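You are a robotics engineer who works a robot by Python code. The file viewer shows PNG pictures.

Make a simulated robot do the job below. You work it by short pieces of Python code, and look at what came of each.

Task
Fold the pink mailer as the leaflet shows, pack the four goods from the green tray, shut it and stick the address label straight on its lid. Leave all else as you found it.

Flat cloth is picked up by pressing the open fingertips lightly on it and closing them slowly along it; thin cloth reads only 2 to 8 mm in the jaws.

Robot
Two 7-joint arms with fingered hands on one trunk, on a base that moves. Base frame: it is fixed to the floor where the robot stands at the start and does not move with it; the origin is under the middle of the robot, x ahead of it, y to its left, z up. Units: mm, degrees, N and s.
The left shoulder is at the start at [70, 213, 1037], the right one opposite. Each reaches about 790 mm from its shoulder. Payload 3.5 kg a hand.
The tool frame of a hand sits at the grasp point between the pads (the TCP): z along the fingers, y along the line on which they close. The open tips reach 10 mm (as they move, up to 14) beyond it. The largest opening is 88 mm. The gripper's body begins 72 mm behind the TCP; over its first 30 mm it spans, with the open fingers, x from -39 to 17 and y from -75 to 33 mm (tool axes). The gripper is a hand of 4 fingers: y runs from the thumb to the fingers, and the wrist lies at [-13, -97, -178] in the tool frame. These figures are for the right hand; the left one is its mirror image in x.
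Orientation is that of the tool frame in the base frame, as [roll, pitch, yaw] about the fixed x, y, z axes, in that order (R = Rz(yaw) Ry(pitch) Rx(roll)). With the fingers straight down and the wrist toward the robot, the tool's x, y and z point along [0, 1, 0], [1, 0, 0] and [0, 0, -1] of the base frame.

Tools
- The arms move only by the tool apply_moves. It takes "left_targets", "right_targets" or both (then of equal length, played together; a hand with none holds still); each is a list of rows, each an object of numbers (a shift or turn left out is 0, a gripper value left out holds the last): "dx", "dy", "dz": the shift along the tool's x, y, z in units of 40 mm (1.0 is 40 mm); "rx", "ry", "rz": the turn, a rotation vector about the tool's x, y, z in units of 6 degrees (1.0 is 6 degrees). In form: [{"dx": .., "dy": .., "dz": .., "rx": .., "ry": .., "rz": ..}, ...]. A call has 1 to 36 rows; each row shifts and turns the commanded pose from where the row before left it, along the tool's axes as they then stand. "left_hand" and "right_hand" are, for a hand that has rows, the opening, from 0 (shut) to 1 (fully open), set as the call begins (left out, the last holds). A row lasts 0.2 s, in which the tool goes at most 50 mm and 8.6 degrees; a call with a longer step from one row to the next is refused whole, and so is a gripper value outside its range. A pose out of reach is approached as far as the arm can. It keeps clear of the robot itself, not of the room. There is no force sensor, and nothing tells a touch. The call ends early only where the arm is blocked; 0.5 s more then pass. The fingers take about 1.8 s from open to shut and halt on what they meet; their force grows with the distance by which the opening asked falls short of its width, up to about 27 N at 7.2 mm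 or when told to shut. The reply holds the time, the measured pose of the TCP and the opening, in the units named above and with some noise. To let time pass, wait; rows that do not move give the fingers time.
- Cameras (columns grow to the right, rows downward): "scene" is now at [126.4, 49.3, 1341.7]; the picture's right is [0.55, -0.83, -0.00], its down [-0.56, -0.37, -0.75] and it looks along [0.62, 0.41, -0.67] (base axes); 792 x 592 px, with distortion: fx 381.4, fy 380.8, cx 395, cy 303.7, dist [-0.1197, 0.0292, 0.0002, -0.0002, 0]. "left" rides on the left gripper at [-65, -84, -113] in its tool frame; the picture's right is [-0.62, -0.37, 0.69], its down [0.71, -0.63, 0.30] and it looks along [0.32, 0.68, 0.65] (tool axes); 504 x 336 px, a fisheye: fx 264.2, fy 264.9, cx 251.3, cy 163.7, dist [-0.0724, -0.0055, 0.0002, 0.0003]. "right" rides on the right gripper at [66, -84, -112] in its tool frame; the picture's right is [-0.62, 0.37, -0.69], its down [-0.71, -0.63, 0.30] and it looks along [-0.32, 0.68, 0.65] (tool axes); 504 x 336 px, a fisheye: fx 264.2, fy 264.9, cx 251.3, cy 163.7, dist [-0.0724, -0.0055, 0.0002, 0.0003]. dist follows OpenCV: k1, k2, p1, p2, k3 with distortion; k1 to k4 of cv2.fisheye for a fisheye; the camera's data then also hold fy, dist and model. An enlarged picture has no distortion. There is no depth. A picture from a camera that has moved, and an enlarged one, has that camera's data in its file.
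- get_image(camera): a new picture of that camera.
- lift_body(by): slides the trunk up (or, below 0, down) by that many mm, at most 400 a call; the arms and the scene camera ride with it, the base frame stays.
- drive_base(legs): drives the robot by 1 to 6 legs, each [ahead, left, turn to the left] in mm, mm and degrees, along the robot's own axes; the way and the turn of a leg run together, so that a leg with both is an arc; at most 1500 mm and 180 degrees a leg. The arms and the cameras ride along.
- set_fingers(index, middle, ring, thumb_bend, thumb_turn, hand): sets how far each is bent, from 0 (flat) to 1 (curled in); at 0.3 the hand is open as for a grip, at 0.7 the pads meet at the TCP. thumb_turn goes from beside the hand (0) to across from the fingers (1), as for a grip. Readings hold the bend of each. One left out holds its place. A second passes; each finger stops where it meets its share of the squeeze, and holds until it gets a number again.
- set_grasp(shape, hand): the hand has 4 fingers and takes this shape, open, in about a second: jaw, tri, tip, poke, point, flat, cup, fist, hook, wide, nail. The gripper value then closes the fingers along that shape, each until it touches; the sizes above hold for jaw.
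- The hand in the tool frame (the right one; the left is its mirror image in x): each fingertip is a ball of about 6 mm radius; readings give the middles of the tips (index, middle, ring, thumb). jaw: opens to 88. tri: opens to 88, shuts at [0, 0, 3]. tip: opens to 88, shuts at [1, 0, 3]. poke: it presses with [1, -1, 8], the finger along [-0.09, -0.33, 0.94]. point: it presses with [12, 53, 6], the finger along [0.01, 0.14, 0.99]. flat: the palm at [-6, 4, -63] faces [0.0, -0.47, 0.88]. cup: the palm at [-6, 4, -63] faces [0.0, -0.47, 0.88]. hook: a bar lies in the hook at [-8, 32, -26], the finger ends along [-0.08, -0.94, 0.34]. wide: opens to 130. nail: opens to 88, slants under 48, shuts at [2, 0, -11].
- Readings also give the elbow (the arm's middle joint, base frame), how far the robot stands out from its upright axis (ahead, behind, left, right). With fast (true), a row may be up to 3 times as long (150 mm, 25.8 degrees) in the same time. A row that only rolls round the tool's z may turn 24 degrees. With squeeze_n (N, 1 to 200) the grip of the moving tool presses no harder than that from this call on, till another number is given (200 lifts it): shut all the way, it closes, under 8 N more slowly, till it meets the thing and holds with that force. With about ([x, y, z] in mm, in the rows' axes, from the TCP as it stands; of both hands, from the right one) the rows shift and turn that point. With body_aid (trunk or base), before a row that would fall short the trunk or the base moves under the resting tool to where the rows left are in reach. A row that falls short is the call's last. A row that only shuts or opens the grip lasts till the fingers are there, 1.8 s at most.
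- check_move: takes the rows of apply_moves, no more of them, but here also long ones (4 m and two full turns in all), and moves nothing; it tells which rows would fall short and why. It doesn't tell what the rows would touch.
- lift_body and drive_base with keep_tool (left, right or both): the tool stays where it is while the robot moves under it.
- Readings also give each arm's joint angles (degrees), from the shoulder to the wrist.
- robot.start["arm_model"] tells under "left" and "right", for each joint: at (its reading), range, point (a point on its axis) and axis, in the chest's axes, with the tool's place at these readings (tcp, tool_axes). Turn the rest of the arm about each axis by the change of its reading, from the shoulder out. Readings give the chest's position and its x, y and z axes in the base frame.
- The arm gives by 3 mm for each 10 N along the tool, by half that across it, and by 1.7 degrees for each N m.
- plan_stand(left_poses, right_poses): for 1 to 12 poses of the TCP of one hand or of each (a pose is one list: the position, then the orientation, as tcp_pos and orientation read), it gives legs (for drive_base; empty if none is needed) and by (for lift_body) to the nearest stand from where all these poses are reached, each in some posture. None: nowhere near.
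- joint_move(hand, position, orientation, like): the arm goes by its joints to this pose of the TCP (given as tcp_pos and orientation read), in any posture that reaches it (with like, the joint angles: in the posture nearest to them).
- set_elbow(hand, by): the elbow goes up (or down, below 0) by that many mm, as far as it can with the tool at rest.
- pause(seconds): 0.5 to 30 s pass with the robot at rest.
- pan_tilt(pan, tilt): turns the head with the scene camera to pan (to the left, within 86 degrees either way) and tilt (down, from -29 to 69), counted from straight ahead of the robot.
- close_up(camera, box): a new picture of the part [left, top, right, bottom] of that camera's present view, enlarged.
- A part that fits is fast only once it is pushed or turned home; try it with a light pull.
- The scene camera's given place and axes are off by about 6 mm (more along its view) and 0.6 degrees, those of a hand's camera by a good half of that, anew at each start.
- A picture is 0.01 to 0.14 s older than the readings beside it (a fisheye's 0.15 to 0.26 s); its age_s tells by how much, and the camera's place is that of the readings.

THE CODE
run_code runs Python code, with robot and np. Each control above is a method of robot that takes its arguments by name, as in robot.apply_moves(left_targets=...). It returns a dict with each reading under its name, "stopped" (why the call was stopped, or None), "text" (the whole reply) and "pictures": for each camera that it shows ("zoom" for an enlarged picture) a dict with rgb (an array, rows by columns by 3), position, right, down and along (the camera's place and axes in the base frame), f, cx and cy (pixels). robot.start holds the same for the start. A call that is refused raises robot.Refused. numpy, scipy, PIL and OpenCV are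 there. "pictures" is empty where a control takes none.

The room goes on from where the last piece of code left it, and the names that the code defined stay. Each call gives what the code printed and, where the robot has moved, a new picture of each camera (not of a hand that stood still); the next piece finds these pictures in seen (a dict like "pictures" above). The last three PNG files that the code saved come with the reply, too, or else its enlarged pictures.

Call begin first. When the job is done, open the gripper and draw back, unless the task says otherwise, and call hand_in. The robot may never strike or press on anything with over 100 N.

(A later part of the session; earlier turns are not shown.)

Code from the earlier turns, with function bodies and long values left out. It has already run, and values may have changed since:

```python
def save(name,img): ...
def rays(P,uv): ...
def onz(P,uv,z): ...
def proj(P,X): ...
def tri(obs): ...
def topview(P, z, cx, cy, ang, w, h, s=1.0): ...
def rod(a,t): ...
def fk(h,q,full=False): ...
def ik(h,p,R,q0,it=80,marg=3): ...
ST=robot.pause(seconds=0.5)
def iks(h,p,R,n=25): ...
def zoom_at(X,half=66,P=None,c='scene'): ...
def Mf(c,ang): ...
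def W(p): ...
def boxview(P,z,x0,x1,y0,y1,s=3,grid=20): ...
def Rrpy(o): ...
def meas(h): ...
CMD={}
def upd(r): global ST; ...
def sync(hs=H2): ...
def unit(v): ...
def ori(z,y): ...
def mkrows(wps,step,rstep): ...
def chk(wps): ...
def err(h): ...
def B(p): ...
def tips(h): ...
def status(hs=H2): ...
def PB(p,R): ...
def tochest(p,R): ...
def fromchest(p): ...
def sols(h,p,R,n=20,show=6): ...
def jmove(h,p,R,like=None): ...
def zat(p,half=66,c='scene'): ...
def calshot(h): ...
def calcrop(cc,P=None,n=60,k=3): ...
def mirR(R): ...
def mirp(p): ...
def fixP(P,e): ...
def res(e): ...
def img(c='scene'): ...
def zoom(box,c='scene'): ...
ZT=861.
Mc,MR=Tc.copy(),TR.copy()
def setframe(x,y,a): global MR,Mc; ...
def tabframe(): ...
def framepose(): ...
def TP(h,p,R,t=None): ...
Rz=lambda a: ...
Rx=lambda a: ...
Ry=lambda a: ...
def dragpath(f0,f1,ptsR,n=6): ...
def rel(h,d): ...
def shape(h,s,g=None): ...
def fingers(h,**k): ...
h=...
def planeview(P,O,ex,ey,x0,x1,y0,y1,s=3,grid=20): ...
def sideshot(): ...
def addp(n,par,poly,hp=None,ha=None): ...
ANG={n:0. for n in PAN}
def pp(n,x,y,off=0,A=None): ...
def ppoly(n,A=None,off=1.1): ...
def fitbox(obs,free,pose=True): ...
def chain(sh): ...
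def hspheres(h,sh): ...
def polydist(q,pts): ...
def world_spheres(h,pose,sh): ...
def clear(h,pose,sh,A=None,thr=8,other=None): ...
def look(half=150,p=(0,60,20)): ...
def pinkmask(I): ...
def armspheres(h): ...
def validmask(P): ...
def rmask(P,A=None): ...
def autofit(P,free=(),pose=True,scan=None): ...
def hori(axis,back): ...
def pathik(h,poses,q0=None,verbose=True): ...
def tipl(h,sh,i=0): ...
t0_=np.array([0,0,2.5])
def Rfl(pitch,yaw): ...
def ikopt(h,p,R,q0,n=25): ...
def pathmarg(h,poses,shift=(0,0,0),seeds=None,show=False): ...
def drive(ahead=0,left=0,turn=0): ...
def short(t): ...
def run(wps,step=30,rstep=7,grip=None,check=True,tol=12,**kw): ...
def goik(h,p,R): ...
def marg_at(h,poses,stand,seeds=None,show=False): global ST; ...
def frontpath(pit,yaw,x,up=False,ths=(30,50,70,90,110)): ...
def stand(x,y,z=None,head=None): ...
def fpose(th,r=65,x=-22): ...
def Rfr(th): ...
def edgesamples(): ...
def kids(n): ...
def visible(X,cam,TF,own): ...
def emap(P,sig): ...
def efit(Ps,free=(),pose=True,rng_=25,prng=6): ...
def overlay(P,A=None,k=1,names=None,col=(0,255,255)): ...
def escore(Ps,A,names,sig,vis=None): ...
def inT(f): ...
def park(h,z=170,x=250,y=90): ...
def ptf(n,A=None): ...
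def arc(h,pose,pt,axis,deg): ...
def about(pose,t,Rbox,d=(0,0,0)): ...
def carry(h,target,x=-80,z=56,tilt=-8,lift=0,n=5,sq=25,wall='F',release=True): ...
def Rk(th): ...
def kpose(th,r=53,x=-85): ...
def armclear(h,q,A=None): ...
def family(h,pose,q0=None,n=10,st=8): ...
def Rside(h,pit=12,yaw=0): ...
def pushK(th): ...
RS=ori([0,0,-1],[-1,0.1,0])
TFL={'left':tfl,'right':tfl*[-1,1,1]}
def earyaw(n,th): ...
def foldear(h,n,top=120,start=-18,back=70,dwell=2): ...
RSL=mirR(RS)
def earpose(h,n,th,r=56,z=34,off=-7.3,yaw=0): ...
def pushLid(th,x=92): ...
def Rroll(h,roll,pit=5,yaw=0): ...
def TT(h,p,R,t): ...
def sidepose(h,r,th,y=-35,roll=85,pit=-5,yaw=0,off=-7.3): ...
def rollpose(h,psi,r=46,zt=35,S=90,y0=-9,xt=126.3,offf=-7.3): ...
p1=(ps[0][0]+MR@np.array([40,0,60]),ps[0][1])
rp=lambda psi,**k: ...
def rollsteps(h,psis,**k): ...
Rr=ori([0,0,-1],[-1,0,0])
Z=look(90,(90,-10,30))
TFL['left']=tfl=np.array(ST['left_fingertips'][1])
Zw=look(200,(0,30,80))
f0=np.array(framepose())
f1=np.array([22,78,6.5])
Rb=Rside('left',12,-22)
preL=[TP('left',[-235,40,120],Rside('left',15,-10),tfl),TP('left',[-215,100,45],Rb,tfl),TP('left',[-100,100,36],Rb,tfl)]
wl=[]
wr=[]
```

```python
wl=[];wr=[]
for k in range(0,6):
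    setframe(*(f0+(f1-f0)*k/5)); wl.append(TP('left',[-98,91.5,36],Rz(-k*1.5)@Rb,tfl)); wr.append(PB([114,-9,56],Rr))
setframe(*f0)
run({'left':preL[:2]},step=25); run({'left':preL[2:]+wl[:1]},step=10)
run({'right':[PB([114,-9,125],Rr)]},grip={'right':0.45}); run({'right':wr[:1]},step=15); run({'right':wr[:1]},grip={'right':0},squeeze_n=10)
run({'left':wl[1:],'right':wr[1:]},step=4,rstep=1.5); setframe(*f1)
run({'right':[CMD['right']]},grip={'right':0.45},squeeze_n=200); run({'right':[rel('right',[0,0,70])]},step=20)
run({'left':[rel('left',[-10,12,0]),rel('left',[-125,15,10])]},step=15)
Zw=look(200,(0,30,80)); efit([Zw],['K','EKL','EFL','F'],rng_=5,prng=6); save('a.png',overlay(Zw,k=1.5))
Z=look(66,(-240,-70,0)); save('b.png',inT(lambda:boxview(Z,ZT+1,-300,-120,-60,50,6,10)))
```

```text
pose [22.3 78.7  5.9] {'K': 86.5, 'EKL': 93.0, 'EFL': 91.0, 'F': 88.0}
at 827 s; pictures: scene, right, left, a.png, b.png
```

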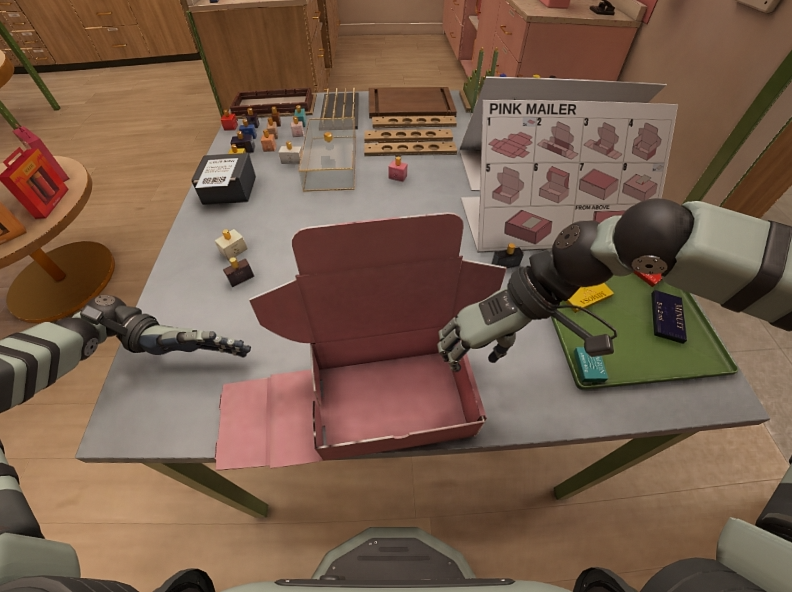

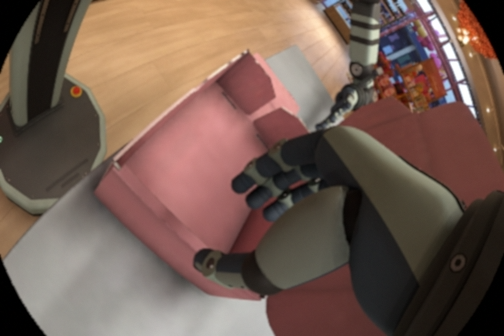

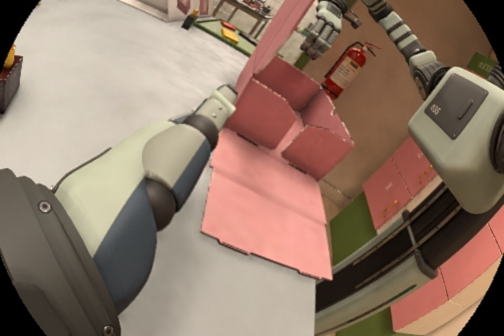

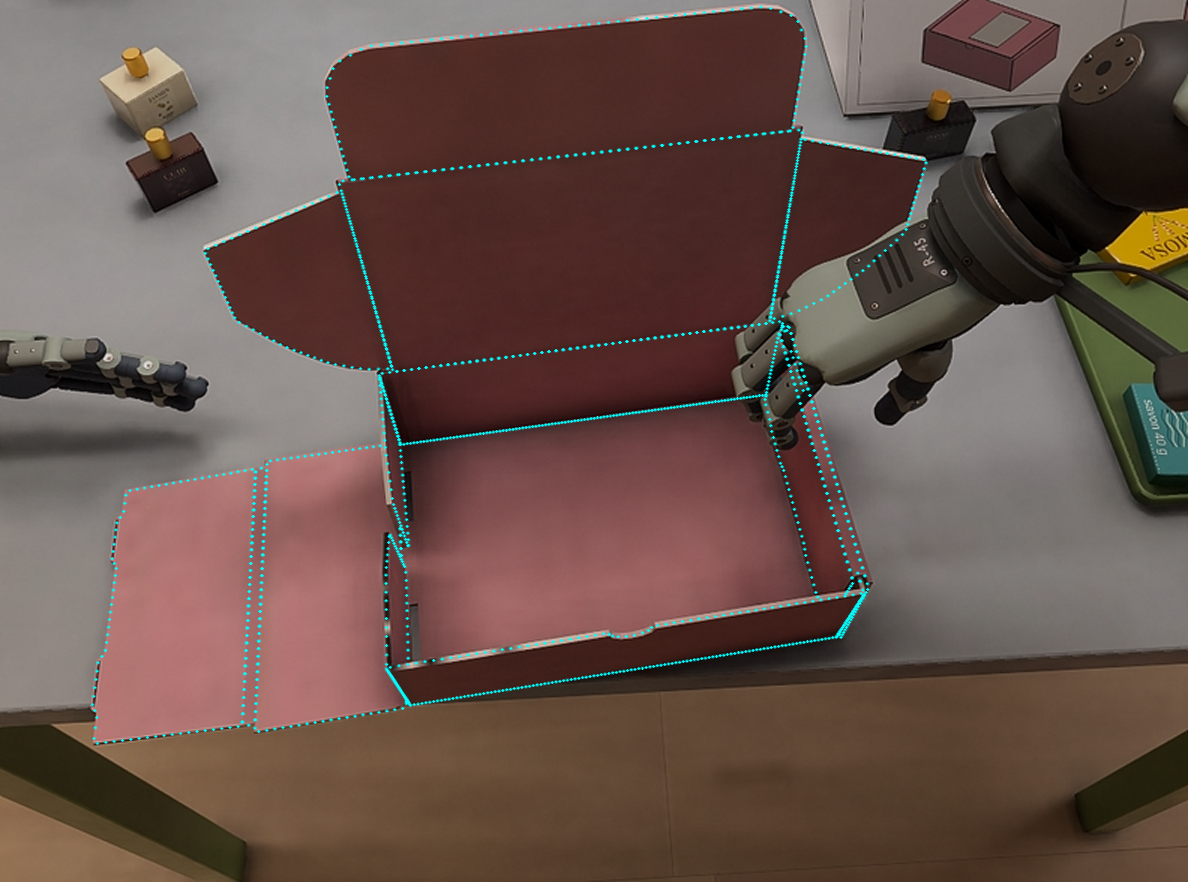

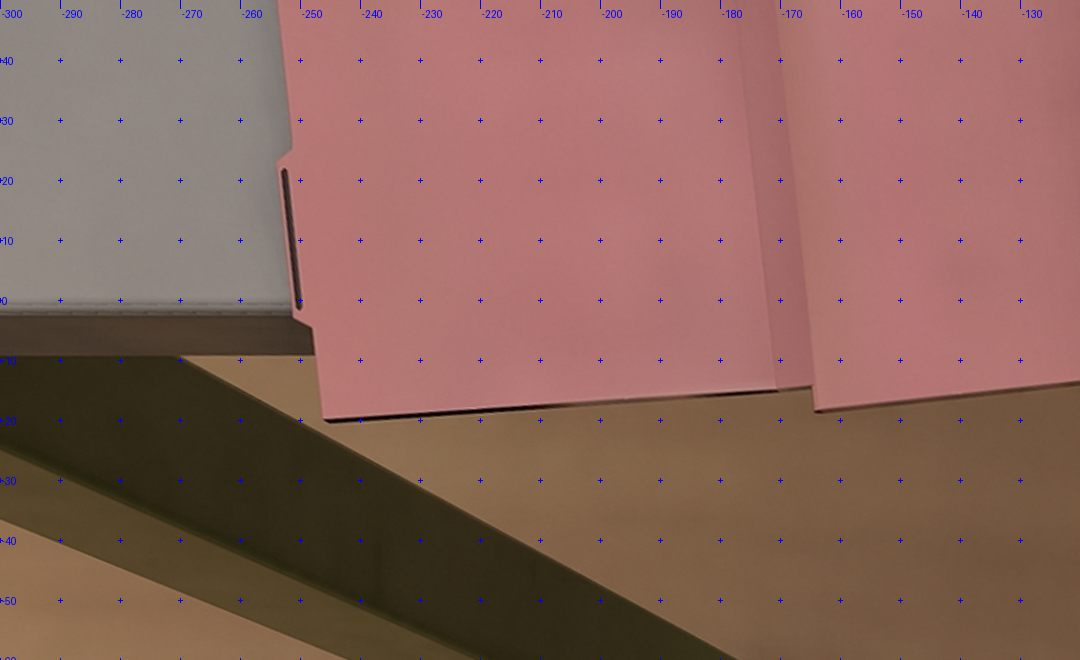

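```python
run({'left':[rel('left',[-30,-40,70])],'right':[rel('right',[0,-15,20])]})
stand(48,-294,None,3.5)
Zw=look(200,(0,30,80)); efit([Zw],['K'],rng_=3,prng=2)
RS=ori([0,0,-1],[-1,0.1,0])
hold=[TP('right',[5,-12,125],RS,t0_),TP('right',[5,-12,14],RS,t0_),TP('right',[5,-12,4],RS,t0_)]
print([clear('right',p,'open',thr=12) for p in hold])
run({'right':hold[:1]},grip={'right':1}); run({'right':hold[1:2]},step=15); run({'right':hold[2:]},step=4); status(['right'])
tI=np.array(ST['left_fingertips'][0]); print(ST['left_fingertips'])
w=[TT('left',[-245,-50,70],Rroll('left',35,5,8),tI),TT('left',[-236,-38,-16],Rroll('left',35,5,8),tI),TT('left',[-231,-12,-16],Rroll('left',35,5,8),tI),TT('left',[-231,-11.5,8],Rroll('left',35,5,8),tI),TT('left',[-229,-6,20],Rroll('left',45,5,8),tI)]
for p,a in zip(w,(0,0,0,6,10)): print(clear('left',p,'flat',{'SL':a},thr=6))
wl=[sidepose('left',138,16,-66,60,0,4),sidepose('left',138,25,-50,80,-3),sidepose('left',138,35,-38),sidepose('left',115,42),sidepose('left',88,45),sidepose('left',63,46,pit=0)]
wl2=[sidepose('left',63,t,pit=np.interp(t,[46,90],[0,15])) for t in (55,65,75,83,88)]
print(short(chk({'left':w+wl+wl2})))
run({'left':w[:2]},step=20); run({'left':w[2:3]},step=5); status(['left'])
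run({'left':w[3:5]},step=4)
Z=look(100,(-230,-40,10)); save('a.png',overlay(Z,{'SL':9}))
```

```text
stand [  49.2 -294.5  290.5] 3.2
pose [21.9 79.1  5.9] {'K': 86.5}
[{}, {'base': ('midtip', 5.2), 'table': ('midtip', 7.5)}, {'base': ('midtip', -4.8), 'table': ('midtip', -2.5)}]
right tcp [  4.1 -12.1  11. ] err [-0.9 -0.1  4.5] [0.3 0.6 0. ] gap 82.1 bend [0.3, 0.31, 0.3, 0.34, 0.98] 
   q [100.8  31.9  65.  121.1  31.2   1.5 -91.4] elb [347.2 -61.2 328.1] 
   tips [[-45.0, -12.6, 9.2], [-43.1, 1.3, 8.0], [-44.6, 17.1, 11.2], [53.9, -17.2, 9.8]]
[[-10.5, 81.1, -21.1], [9.4, 89.2, -15.7], [27.0, 82.4, -19.1], [-34.2, 47.5, -39.8]]
{}
{}
{}
{'IL': ('idx2', -1.1)}
{'IL': ('idxtip', -3.9)}
every row is in reach
left tcp [-288.  -135.3   20.5] err [-1.  -0.2 -2. ] [0.2 0.3 0.2] gap 0.0 bend [0.0, 0.0, 0.0, 0.7, 0.0] 
   q [137.2  87.8 -22.8 100.  -15.4 -73.4 -15.5] elb [-511.7 -263.2  272.3] 
   tips [[-262.4, -64.5, -17.8], [-254.6, -72.9, -36.8], [-262.0, -86.0, -48.6], [-294.8, -65.2, 13.7]]
at 844 s; pictures: scene, right, left, a.png
```

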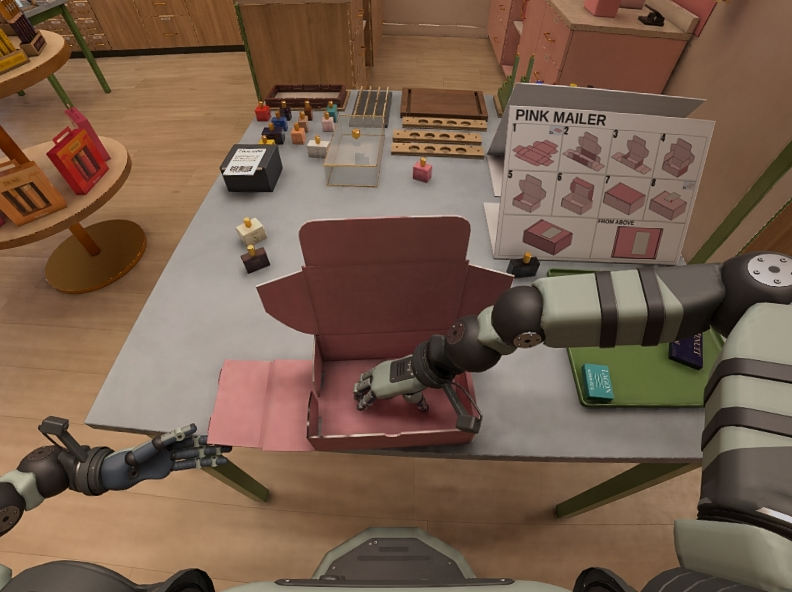

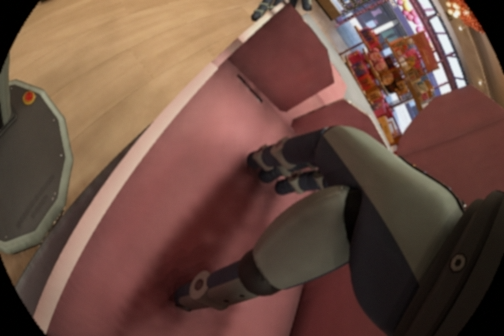

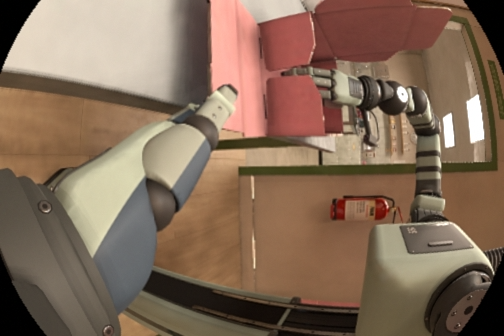

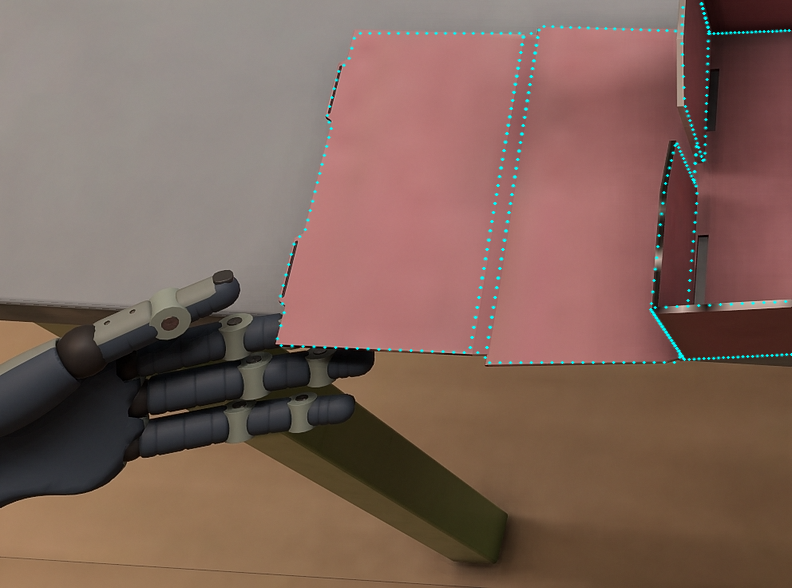

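```python
run({'left':wl[:3]},step=5,rstep=5); run({'left':wl[3:]},step=5,rstep=5); run({'left':wl2[:2]},step=4,rstep=5)
Z=look(120,(-150,-10,70)); ANG.update(SL=65,PL=2,IL=2); efit(Z,['SL'],rng_=6,pose=False); save('a.png',overlay(Z))
run({'left':wl2[2:]+[sidepose('left',63,91,pit=15)]},step=3,rstep=5); upd(robot.pause(seconds=4)); status()
Z=look(100,(-125,-10,70)); ANG.update(SL=89.5); save('b.png',overlay(Z,k=1.5))
run({'left':[sidepose('left',63,t,pit=15) for t in (80,70,60,52)]},step=2.5)
run({'left':[rel('left',[-90,-10,10])]},step=20)
Z=look(120,(-150,-10,70)); Zw=look(200,(0,30,80)); ANG.update(SL=65); efit([Z,Zw],['SL','K'],rng_=6,prng=2); save('c.png',overlay(Z))
```

```text
pose [21.9 79.1  5.9] {'SL': 61.5}
left tcp [-143.9  -32.7  150.7] err [-1.5 -0.1 -2.7] [-0.   0.4  0.1] gap 0.0 bend [0.0, 0.0, 0.0, 0.7, 0.0] 
   q [152.5  73.   -8.1 129.   -7.4 -42.1  56.5] elb [-502.1 -219.4  353. ] 
   tips [[-133.5, -15.7, 68.6], [-127.2, -34.9, 61.4], [-131.9, -52.9, 65.1], [-162.7, 6.7, 95.0]]
right tcp [  3.9 -12.1  11. ] err [-1.1 -0.1  4.5] [0.4 0.8 0. ] gap 82.9 bend [0.3, 0.3, 0.3, 0.34, 0.97] 
   q [ 99.7  32.1  65.3 120.7  31.2   2.  -92.4] elb [352.8 -61.4 324.3] 
   tips [[-45.2, -12.6, 9.4], [-45.1, 2.1, 8.1], [-44.8, 17.1, 11.4], [53.6, -17.2, 9.6]]
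pose [22.9 79.8  6. ] {'SL': 61.5, 'K': 86.5}
at 870 s; pictures: scene, left, a.png, b.png, c.png
```

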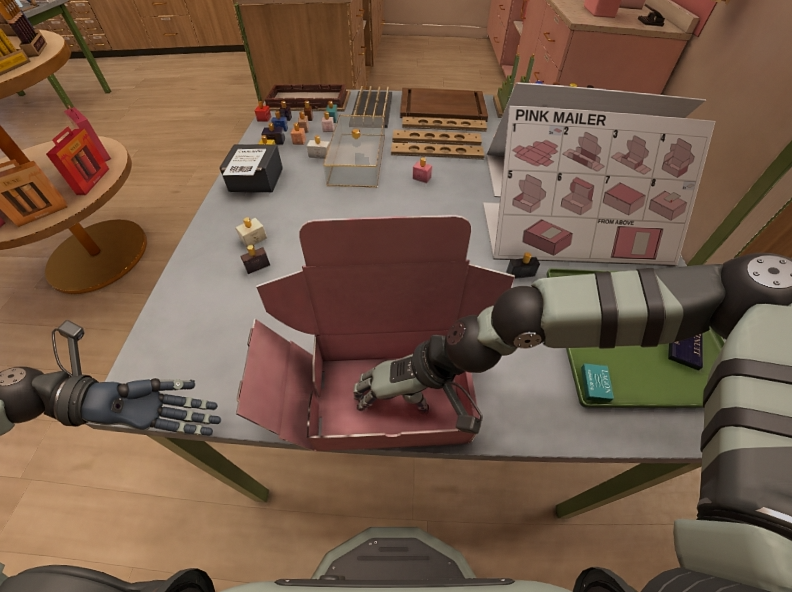

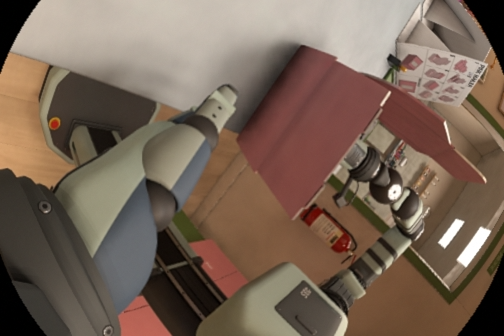

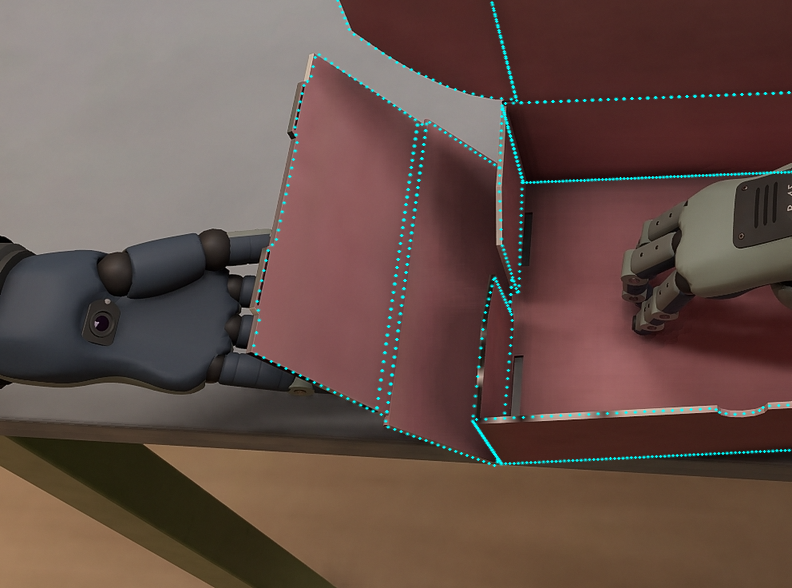

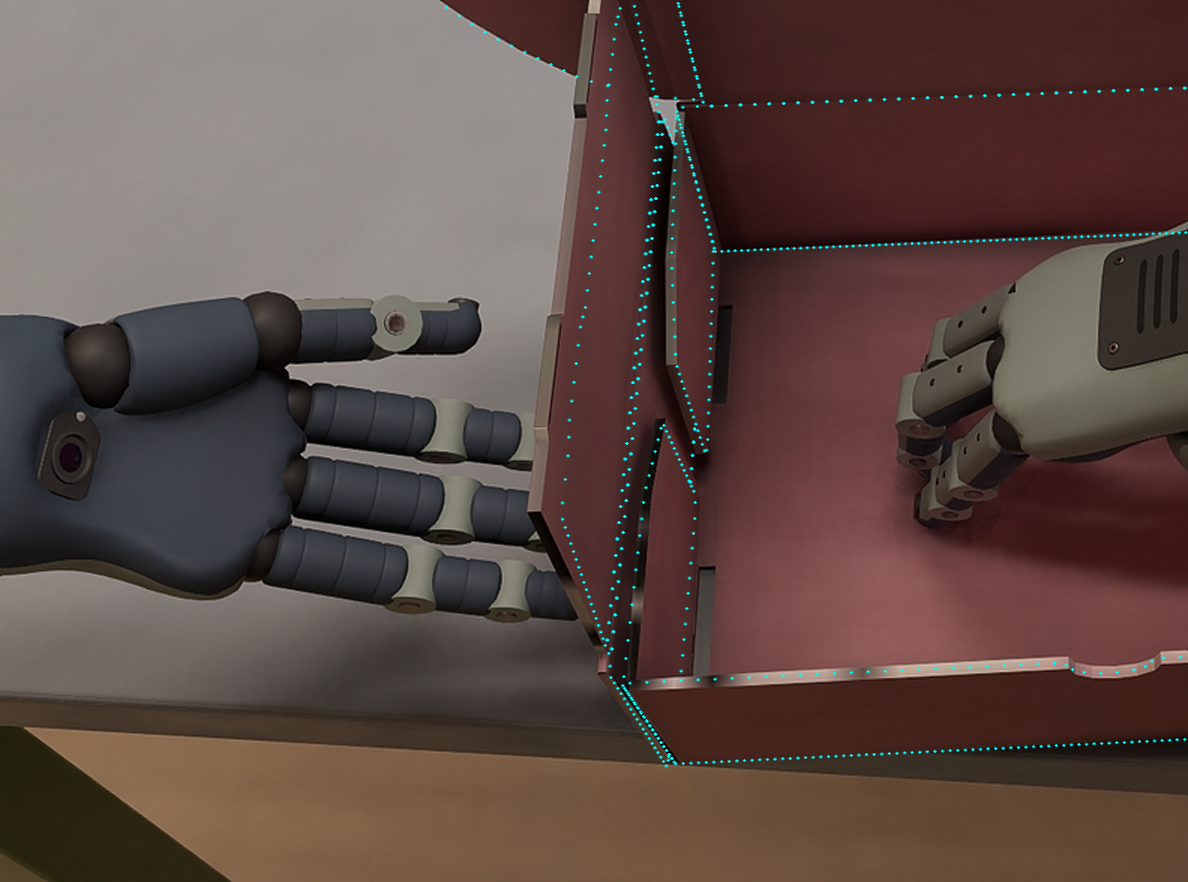

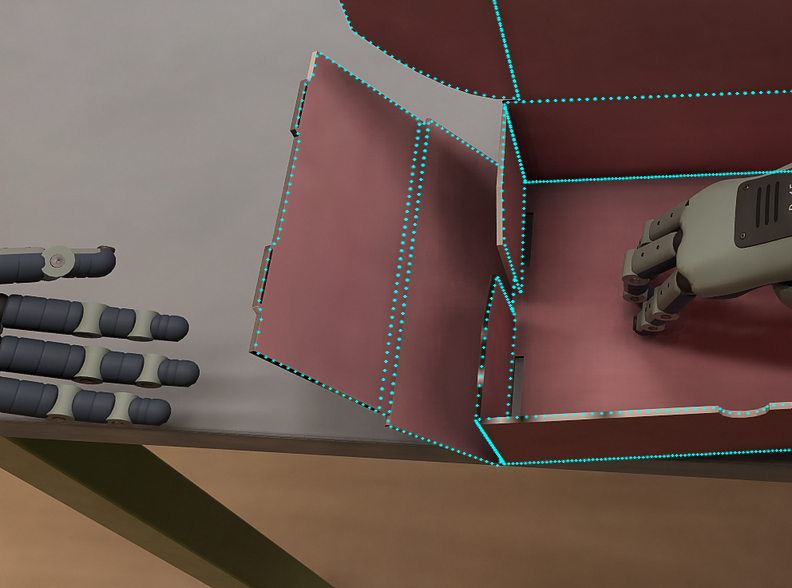

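```python
import inspect
status()
print(ANG, framepose())
```

```text
left tcp [-272.6  -42.   142.9] err [-0.7  0.9 -2.5] [-0.   0.2 -0.2] gap 0.0 bend [0.0, 0.0, 0.0, 0.7, 0.0] 
   q [156.7  61.8 -38.1 111.4 -43.5 -65.   66.2] elb [-485.4 -216.2  393. ] 
   tips [[-261.8, -25.0, 60.9], [-255.6, -44.2, 53.6], [-260.4, -62.2, 57.3], [-290.9, -2.4, 87.1]]
right tcp [  2.7 -12.7  10.6] err [-1.2 -0.1  4.1] [ 0.3  0.8 -0.1] gap 83.1 bend [0.3, 0.3, 0.3, 0.34, 0.97] 
   q [100.   32.2  65.5 120.9  31.4   1.7 -92. ] elb [348.6 -62.6 324.1] 
   tips [[-46.4, -13.1, 9.0], [-46.2, 2.1, 8.2], [-46.0, 16.6, 11.0], [52.4, -18.0, 9.2]]
{'base': 0.0, 'F': 88.0, 'K': 86.5, 'Lid': -0.5, 'T': 0.0, 'EFR': 90, 'EKR': 90, 'SR': 90, 'PR': 90, 'IR': 90, 'WR': 0.0, 'EFL': 91.0, 'EKL': 93.0, 'SL': 61.5, 'PL': 2, 'IL': 2, 'WL': 3.5, 'z': 0, 'rx': 0, 'ry': 0} (np.float64(22.90000000000015), np.float64(79.79999999999994), np.float64(5.989999999999998))
at 870 s; pictures: none, as the robot has not moved
```

```python
Zw=look(200,(0,30,80)); efit([Zw],free=['SL'],pose=True,rng_=10,prng=3)
save('a',overlay(Zw))
print(RS, t0_)
h='left'
p1=rollpose(h,2,S=50,xt=124.8)
print(B(p1[0][0]),p1[1], MR.T@p1[0][1])
print(B(CMD['left'][0]), MR.T@CMD['left'][1])
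```

```text
pose [22.2 79.4  5.9] {'SL': 61.5}
Traceback (most recent call last):
  File "code98", line 2, in <module>
    save('a',overlay(Zw))
    ~~~~^^^^^^^^^^^^^^^^^
  File "code2", line 5, in save
    Image.fromarray(np.asarray(img).astype(np.uint8)).save(name)
    ~~~~~~~~~~~~~~~~~~~~~~~~~~~~~~~~~~~~~~~~~~~~~~~~~~~~~~^^^^^^
ValueError: unknown file extension:
at 870 s; pictures: 940_zoom.png
```

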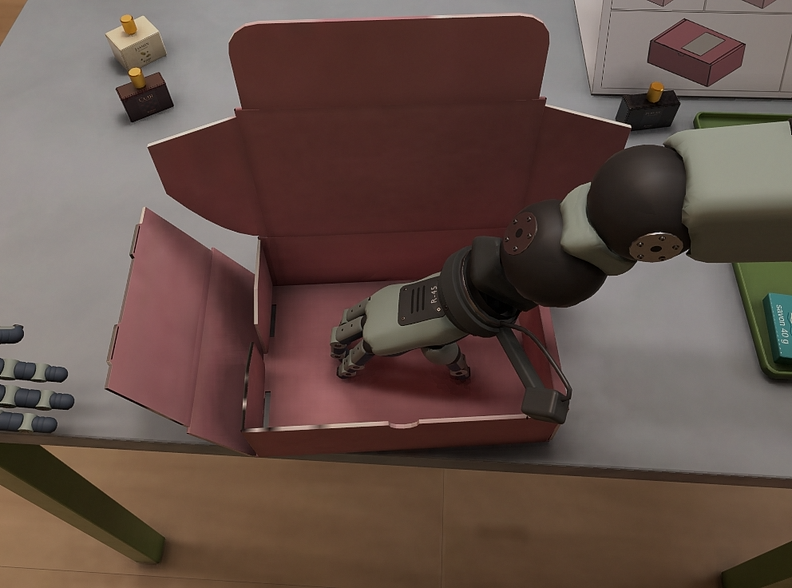

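```python
h='left'
rp=lambda psi,**k: rollpose(h,psi,xt=124.8,**k)
hold=TP('right',[32,-12,3],RS,t0_)
print('hold',clear('right',hold,0.65))
p1=rp(2,S=48)[0]; p1=(p1[0]+MR@np.array([-40,0,60]),p1[1]); pm=(p1[0]+MR@np.array([-20,-15,50]),p1[1])
print(B(p1[0]),B(pm[0]))
for nm,p in [('pm',pm),('p1',p1),('r48',rp(2,S=48)[0])]:
    print(nm,clear('left',p,0.8,other=('right',hold,0.65)))
for psi,S in [(2,65),(10,80),(25,88),(40,90),(55,90),(70,90),(90,90),(114,90),(138,90),(160,90)]:
    p,g=rp(psi,S=S); print(psi,round(g,2),B(p[0]),clear('left',p,min(g,1),{'SL':S,'PL':psi/2,'IL':psi/2},other=('right',hold,0.65)))
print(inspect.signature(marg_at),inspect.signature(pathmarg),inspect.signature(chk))
```

```text
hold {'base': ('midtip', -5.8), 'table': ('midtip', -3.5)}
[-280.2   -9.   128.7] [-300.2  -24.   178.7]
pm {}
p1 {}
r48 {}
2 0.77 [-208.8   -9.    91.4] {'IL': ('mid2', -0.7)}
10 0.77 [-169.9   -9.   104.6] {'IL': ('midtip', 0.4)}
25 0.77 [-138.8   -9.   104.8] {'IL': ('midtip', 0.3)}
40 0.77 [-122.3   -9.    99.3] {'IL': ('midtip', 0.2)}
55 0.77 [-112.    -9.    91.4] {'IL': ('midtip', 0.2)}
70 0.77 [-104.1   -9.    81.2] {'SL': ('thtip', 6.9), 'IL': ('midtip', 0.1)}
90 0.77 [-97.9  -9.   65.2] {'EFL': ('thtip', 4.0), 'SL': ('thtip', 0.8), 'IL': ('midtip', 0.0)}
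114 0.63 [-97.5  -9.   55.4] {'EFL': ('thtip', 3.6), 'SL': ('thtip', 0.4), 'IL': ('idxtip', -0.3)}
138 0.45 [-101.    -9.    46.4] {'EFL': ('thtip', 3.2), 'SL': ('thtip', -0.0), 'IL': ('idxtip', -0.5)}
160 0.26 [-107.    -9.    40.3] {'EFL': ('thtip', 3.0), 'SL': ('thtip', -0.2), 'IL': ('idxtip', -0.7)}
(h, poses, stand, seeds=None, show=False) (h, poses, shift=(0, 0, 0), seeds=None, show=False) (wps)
at 870 s; pictures: none, as the robot has not moved
```

```python
run({'right':[rel('right',[0,0,14])]},step=7)
run({'right':[TP('right',[32,-12,18],RS,t0_)]},grip={'right':0.65},step=8)
run({'right':[CMD['right']]})
print(tips('right'))
run({'right':[TP('right',[32,-12,3],RS,t0_)]},step=4)
print(tips('right'),err('right'))
a=rel('left',[-50,-10,70])
print(chk({'left':[a,pm,p1]}))
```

```text
[[ -3.5 -13.7  17.5]
 [ -3.7   1.   17.9]
 [ -2.7  13.9  21.2]
 [ 64.6 -15.3  19.1]]
[[ -4.  -14.9   7.6]
 [ -2.4  -0.6   8.6]
 [ -3.3  12.6  11.4]
 [ 65.2 -17.2   8.6]] (array([-2.3, -1.2,  5.6]), array([0.2, 0.3, 0.2]))
every row is in reach
left fingertips at the last pose, as now bent (base frame): [[930.0, -192.0, 1059.0], [928.0, -171.0, 1061.0], [912.0, -159.0, 1059.0], [910.0, -231.0, 1050.0]]
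at 874 s; pictures: scene, right
```

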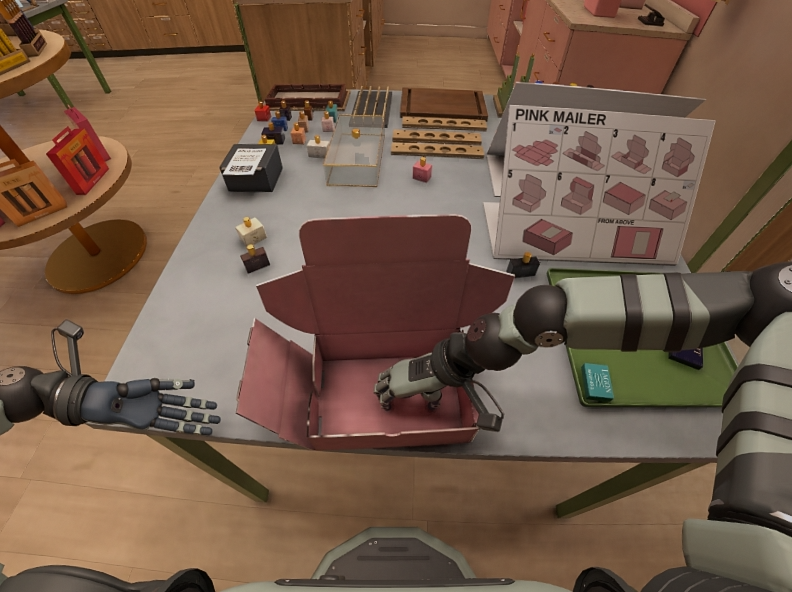

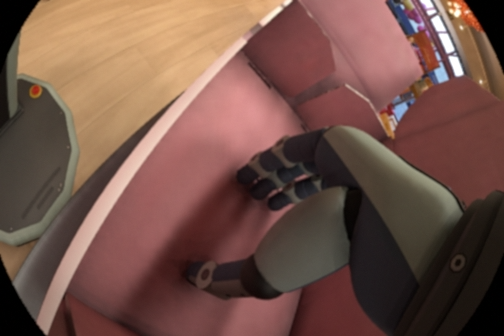

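```python
rows,poses=mkrows({'left':[a,pm,p1]},25,15)
for p in poses['left']:
    c=clear('left',p,'flat',thr=15)
    if c: print(B(p[0]),c)
run({'left':[a,pm]},step=25,rstep=8)
shape('left','jaw',0.8)
run({'left':[p1]},squeeze_n=200)
status()
```

```text
left tcp [-280.8   -9.2  126.1] err [-0.6 -0.2 -2.6] [ 0.   0.1 -0. ] gap 74.0 bend [0.36, 0.38, 0.38, 0.38, 0.98] 
   q [140.8  64.1 -18.   98.9 -66.2 -66.1 -80.9] elb [-484.8 -188.8  367.7] 
   tips [[-247.7, -13.9, 150.2], [-248.9, -0.3, 152.8], [-251.2, 13.4, 155.1], [-309.3, -10.0, 94.9]]
right tcp [ 29.  -13.4  11.2] err [-3.  -1.4  5.7] [0.1 0.3 0.3] gap 49.8 bend [0.48, 0.45, 0.44, 0.49, 1.0] 
   q [100.9  36.9  64.6 122.5  32.2  -0.2 -94.8] elb [374.2 -75.1 325.6] 
   tips [[-2.8, -14.4, 8.4], [-3.7, -1.0, 7.7], [-4.0, 12.4, 11.4], [59.4, -16.0, 9.4]]
at 883 s; pictures: scene, right, left
```

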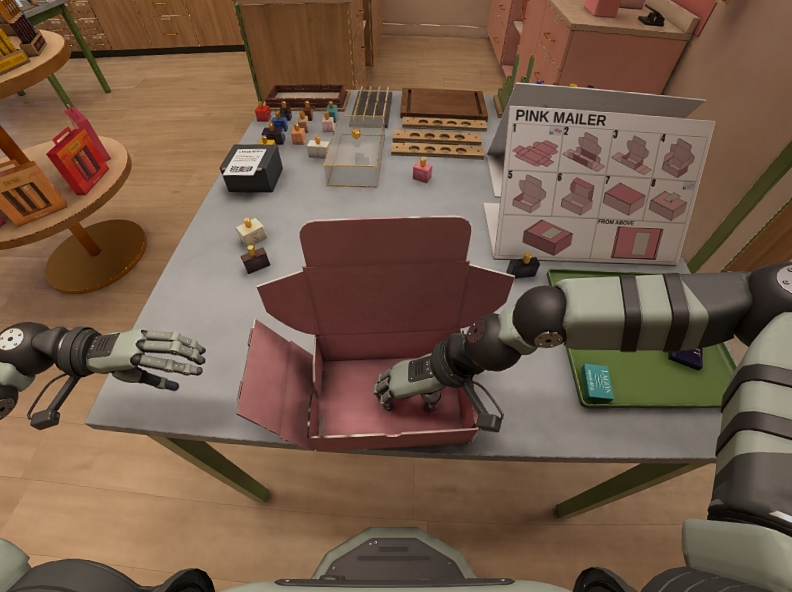

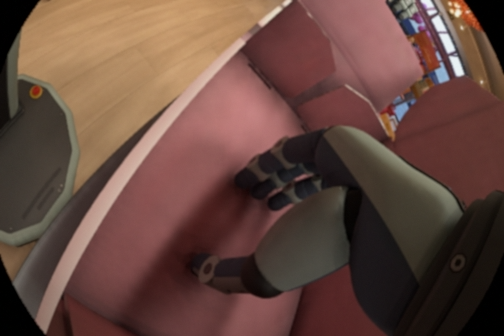

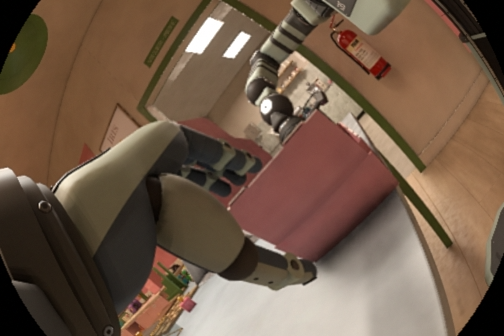

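```python
h='left'
p,g=rp(2,S=50); run({h:[p]},grip={h:g},step=15)
seq=[rp(2,S=65),rp(10,S=80),rp(25,S=88),rp(40),rp(55),rp(70),rp(80),rp(90)]
print(chk({h:[s[0] for s in seq]}))
for s in seq:
    run({h:[s[0]]},step=4,rstep=3)
    t=tips(h); print('mid',t[1],'thumb',t[3],'err',err(h)[0],'R',err('right')[0])
Zw=look(200,(0,30,80)); ANG.update(SL=90,PL=45,IL=45); efit([Zw],free=[],pose=True,prng=4)
save('a.png',overlay(Zw))
```

```text
every row is in reach
left fingertips at the last pose, as now bent (base frame): [[1073.0, -99.0, 947.0], [1065.0, -88.0, 949.0], [1057.0, -77.0, 952.0], [1020.0, -125.0, 893.0]]
mid [-178.     0.2  112.7] thumb [-237.    -8.1   59.4] err [-0.8  1.  -3.6] R [-2.9 -1.4  5.7]
mid [-140.4    0.1  125.9] thumb [-200.7   -8.5   71.7] err [-2.1  0.9 -3.6] R [-3.  -1.4  5.7]
mid [-108.9    0.4  128.5] thumb [-169.    -8.2   74. ] err [-1.6  1.1 -1.4] R [-3.  -1.4  5.7]
mid [-95.1   1.  122. ] thumb [-153.    -7.9   68.3] err [-2.1  1.3 -1.6] R [-3.  -1.4  5.7]
mid [-81.6   1.7 116.1] thumb [-142.4   -8.8   59.1] err [-1.8  0.5 -2.9] R [-3.  -1.4  5.7]
mid [-73.1  -0.3 104.1] thumb [-133.    -9.7   48.6] err [-0.3 -0.4 -3.2] R [-2.9 -1.4  5.7]
mid [-71.7   1.1  95.7] thumb [-130.2   -9.1   41.4] err [-1.3  0.1 -2.7] R [-2.9 -1.4  5.7]
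mid [-67.8   0.1  88. ] thumb [-126.8   -9.3   33.1] err [-0.3 -0.  -2.7] R [-2.9 -1.4  5.7]
pose [22.5 79.4  5.9] {}
at 897 s; pictures: scene, left, a.png
```

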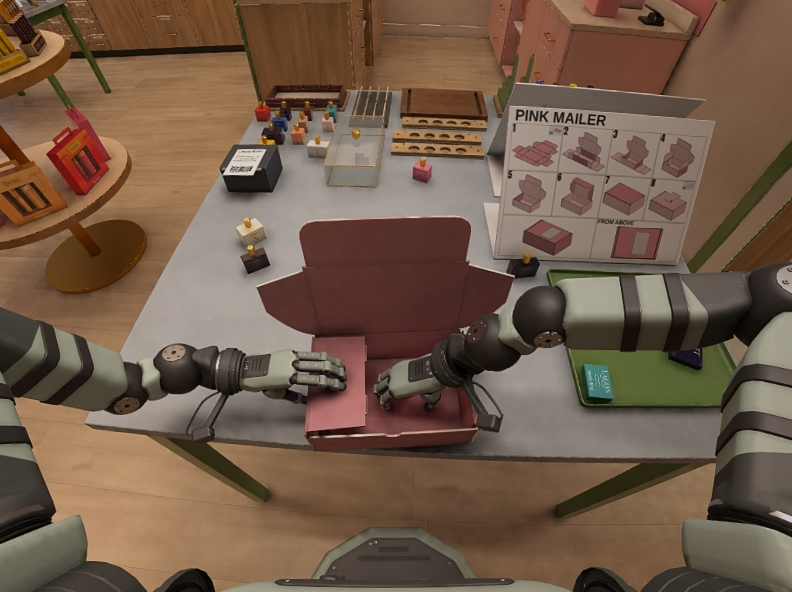

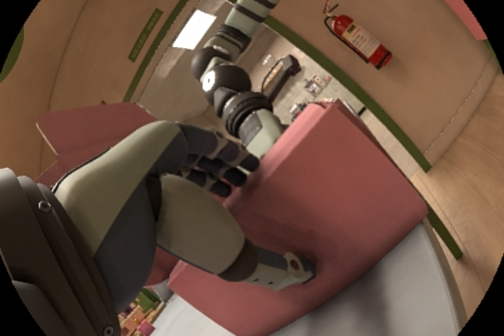

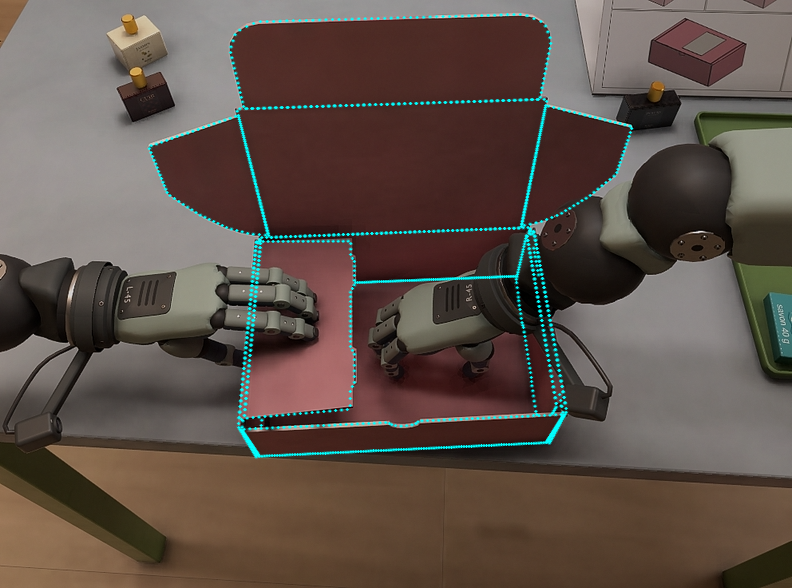

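```python
rollsteps('left',(102,114,126,138,150),xt=124.8)
Zw=look(200,(0,30,80)); ANG.update(SL=90,PL=75,IL=75); efit([Zw],free=[],pose=True,prng=3)
Z=look(90,(-90,0,40))
save('a.png',overlay(Z)); save('b.png',Z['rgb'])
```

```text
102 g 0.70 gap 63.2 mid [-68.7   1.7  78.4] thumb [-124.9   -7.    34.9] err [-1.9  1.3 -1.7]
114 g 0.63 gap 54.2 mid [-68.5  -0.5  65.3] thumb [-123.9   -9.5   33.9] err [-1.7 -0.5 -3. ]
126 g 0.54 gap 43.9 mid [-71.4   0.7  57.3] thumb [-123.    -7.8   34.2] err [-0.   0.8 -2.8]
138 g 0.45 gap 36.5 mid [-77.9   0.4  50.1] thumb [-125.5   -9.1   35.7] err [-1.9  0.6 -1.5]
150 g 0.35 gap 27.2 mid [-88.3   0.6  41.2] thumb [-121.4  -10.    34.7] err [-2.  -0.4 -3.4]
pose [24.7 79.   6.1] {}
at 903 s; pictures: scene, left, a.png, b.png
```

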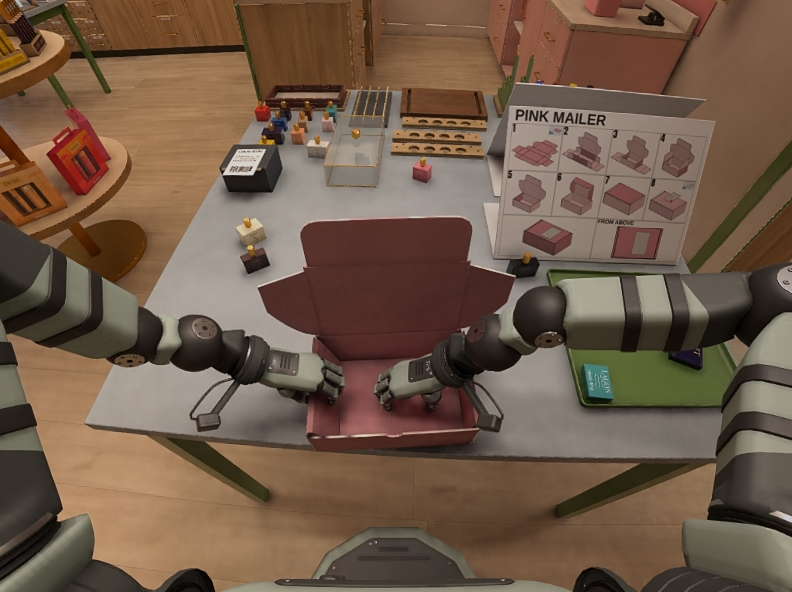

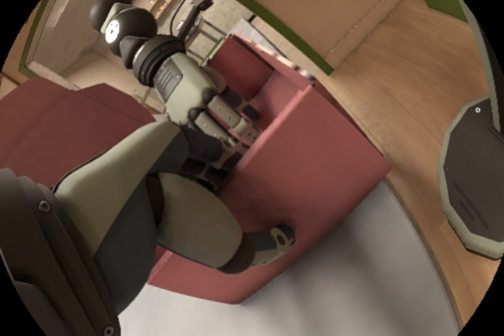

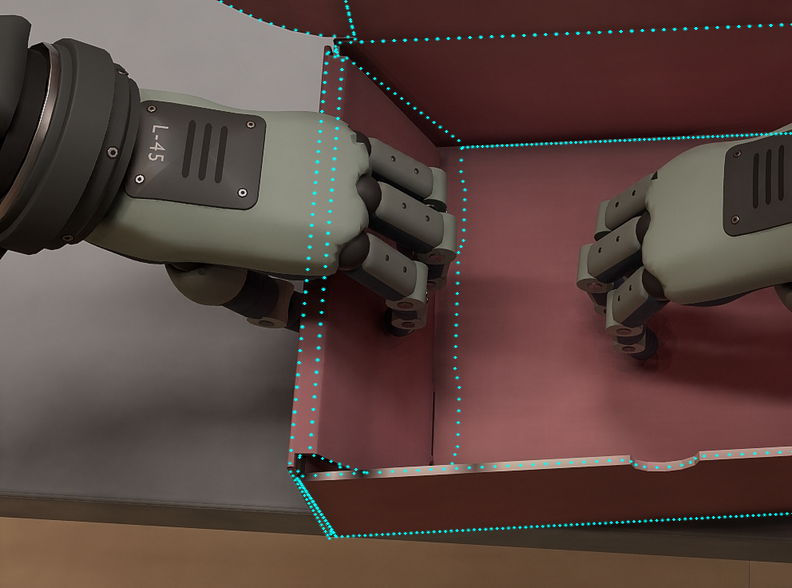

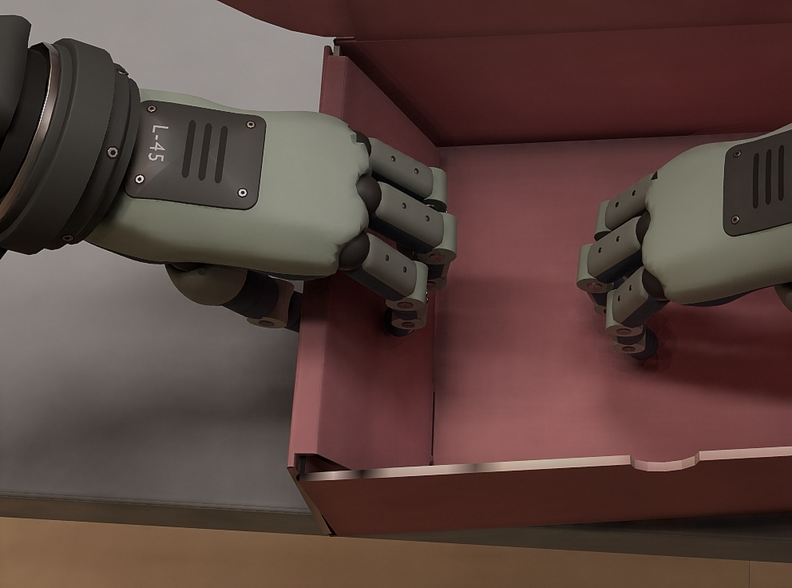

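```python
rollsteps('left',(160,),xt=124.8)
Zw=look(200,(0,30,80)); ANG.update(SL=90,PL=83,IL=83); efit([Zw],free=[],pose=True,prng=3)
Z=look(70,(-100,0,20))
save('a.png',overlay(Z)); save('b.png',Z['rgb'])
RrL=mirR(Rr); print(MR.T@CMD['left'][1],RrL,B(CMD['left'][0]))
```

```text
160 g 0.26 gap 21.7 mid [-91.8   0.2  39.7] thumb [-122.8   -9.1   35.4] err [-1.1  0.2 -0.7]
pose [24.8 79.   6.1] {}
[[-0.   1.   0.1]
 [ 1.   0.  -0. ]
 [ 0.   0.1 -1. ]] [[ 0.  1.  0.]
 [ 1.  0.  0.]
 [ 0.  0. -1.]] [-107.1   -9.    40.3]
at 904 s; pictures: scene, left, a.png, b.png
```

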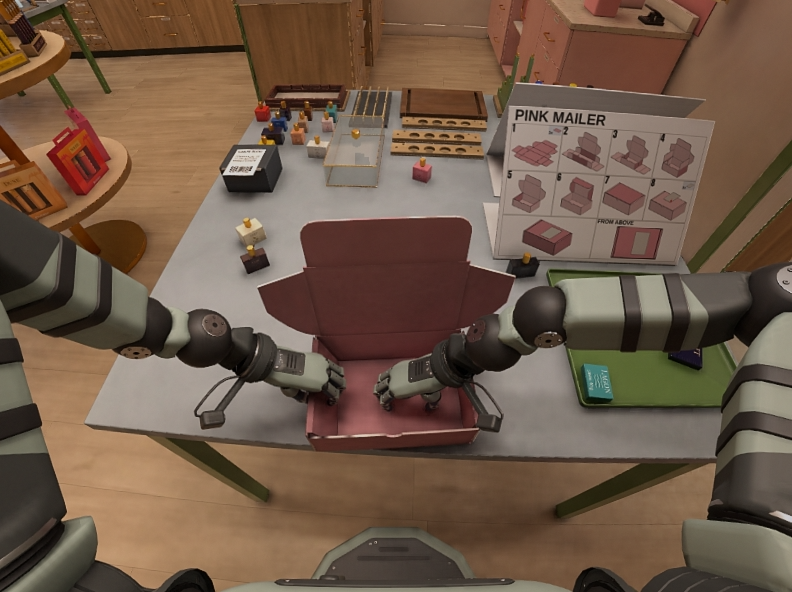

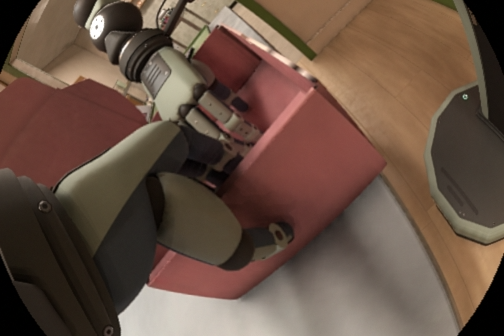

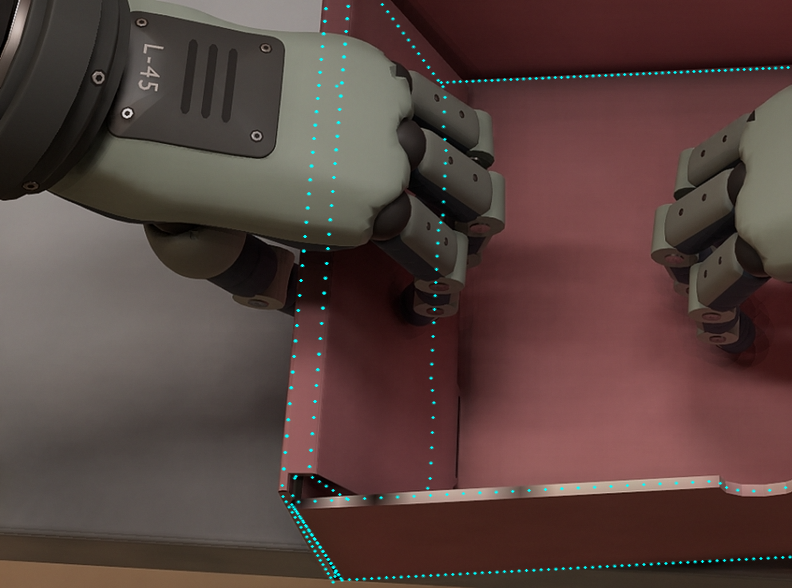

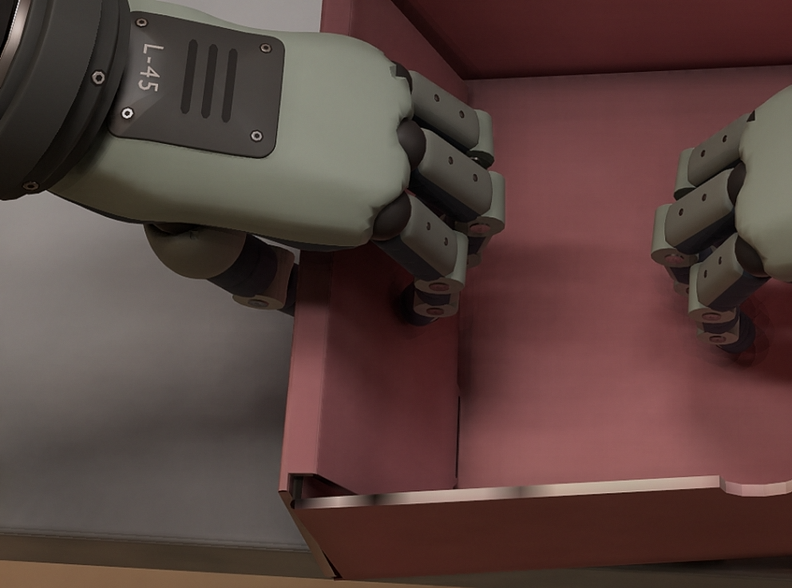

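```python
h='left'
print(clear(h,PB([-106,-9,21],RrL),0.4,{'SL':90,'PL':79,'IL':79}))
run({h:[PB([-107,-9,39],RrL)]},grip={h:0.4},step=2,rstep=2)
run({h:[CMD[h]]})
run({h:[PB([-106,-9,21],RrL)]},step=3)
print(tips(h),ST[h+'_finger_gap'])
Z=look(70,(-100,0,20)); save('a.png',Z['rgb'])
run({h:[PB([-110,-9,21],RrL)]},grip={h:0},step=1,squeeze_n=200)
upd(robot.pause(seconds=2))
print(tips(h),ST[h+'_finger_gap'],err(h))
Z=look(70,(-100,0,20)); save('b.png',Z['rgb'])
```

```text
{'SL': ('th1', 3.0), 'PL': ('th1', 3.0), 'IL': ('idxtip', -4.1)}
[[ -85.   -13.1   16. ]
 [ -83.1    0.8   14.5]
 [ -84.7   15.6   18.9]
 [-132.2   -7.8   16.5]] 36.4
[[-102.4  -12.3   13.7]
 [-100.6    1.3   14.2]
 [-100.4   13.8   16.6]
 [-117.4   -8.2   15.9]] 13.9 (array([-4.9,  0.2, -4.8]), array([-0. ,  0.4,  0.2]))
at 912 s; pictures: scene, left, a.png, b.png
```

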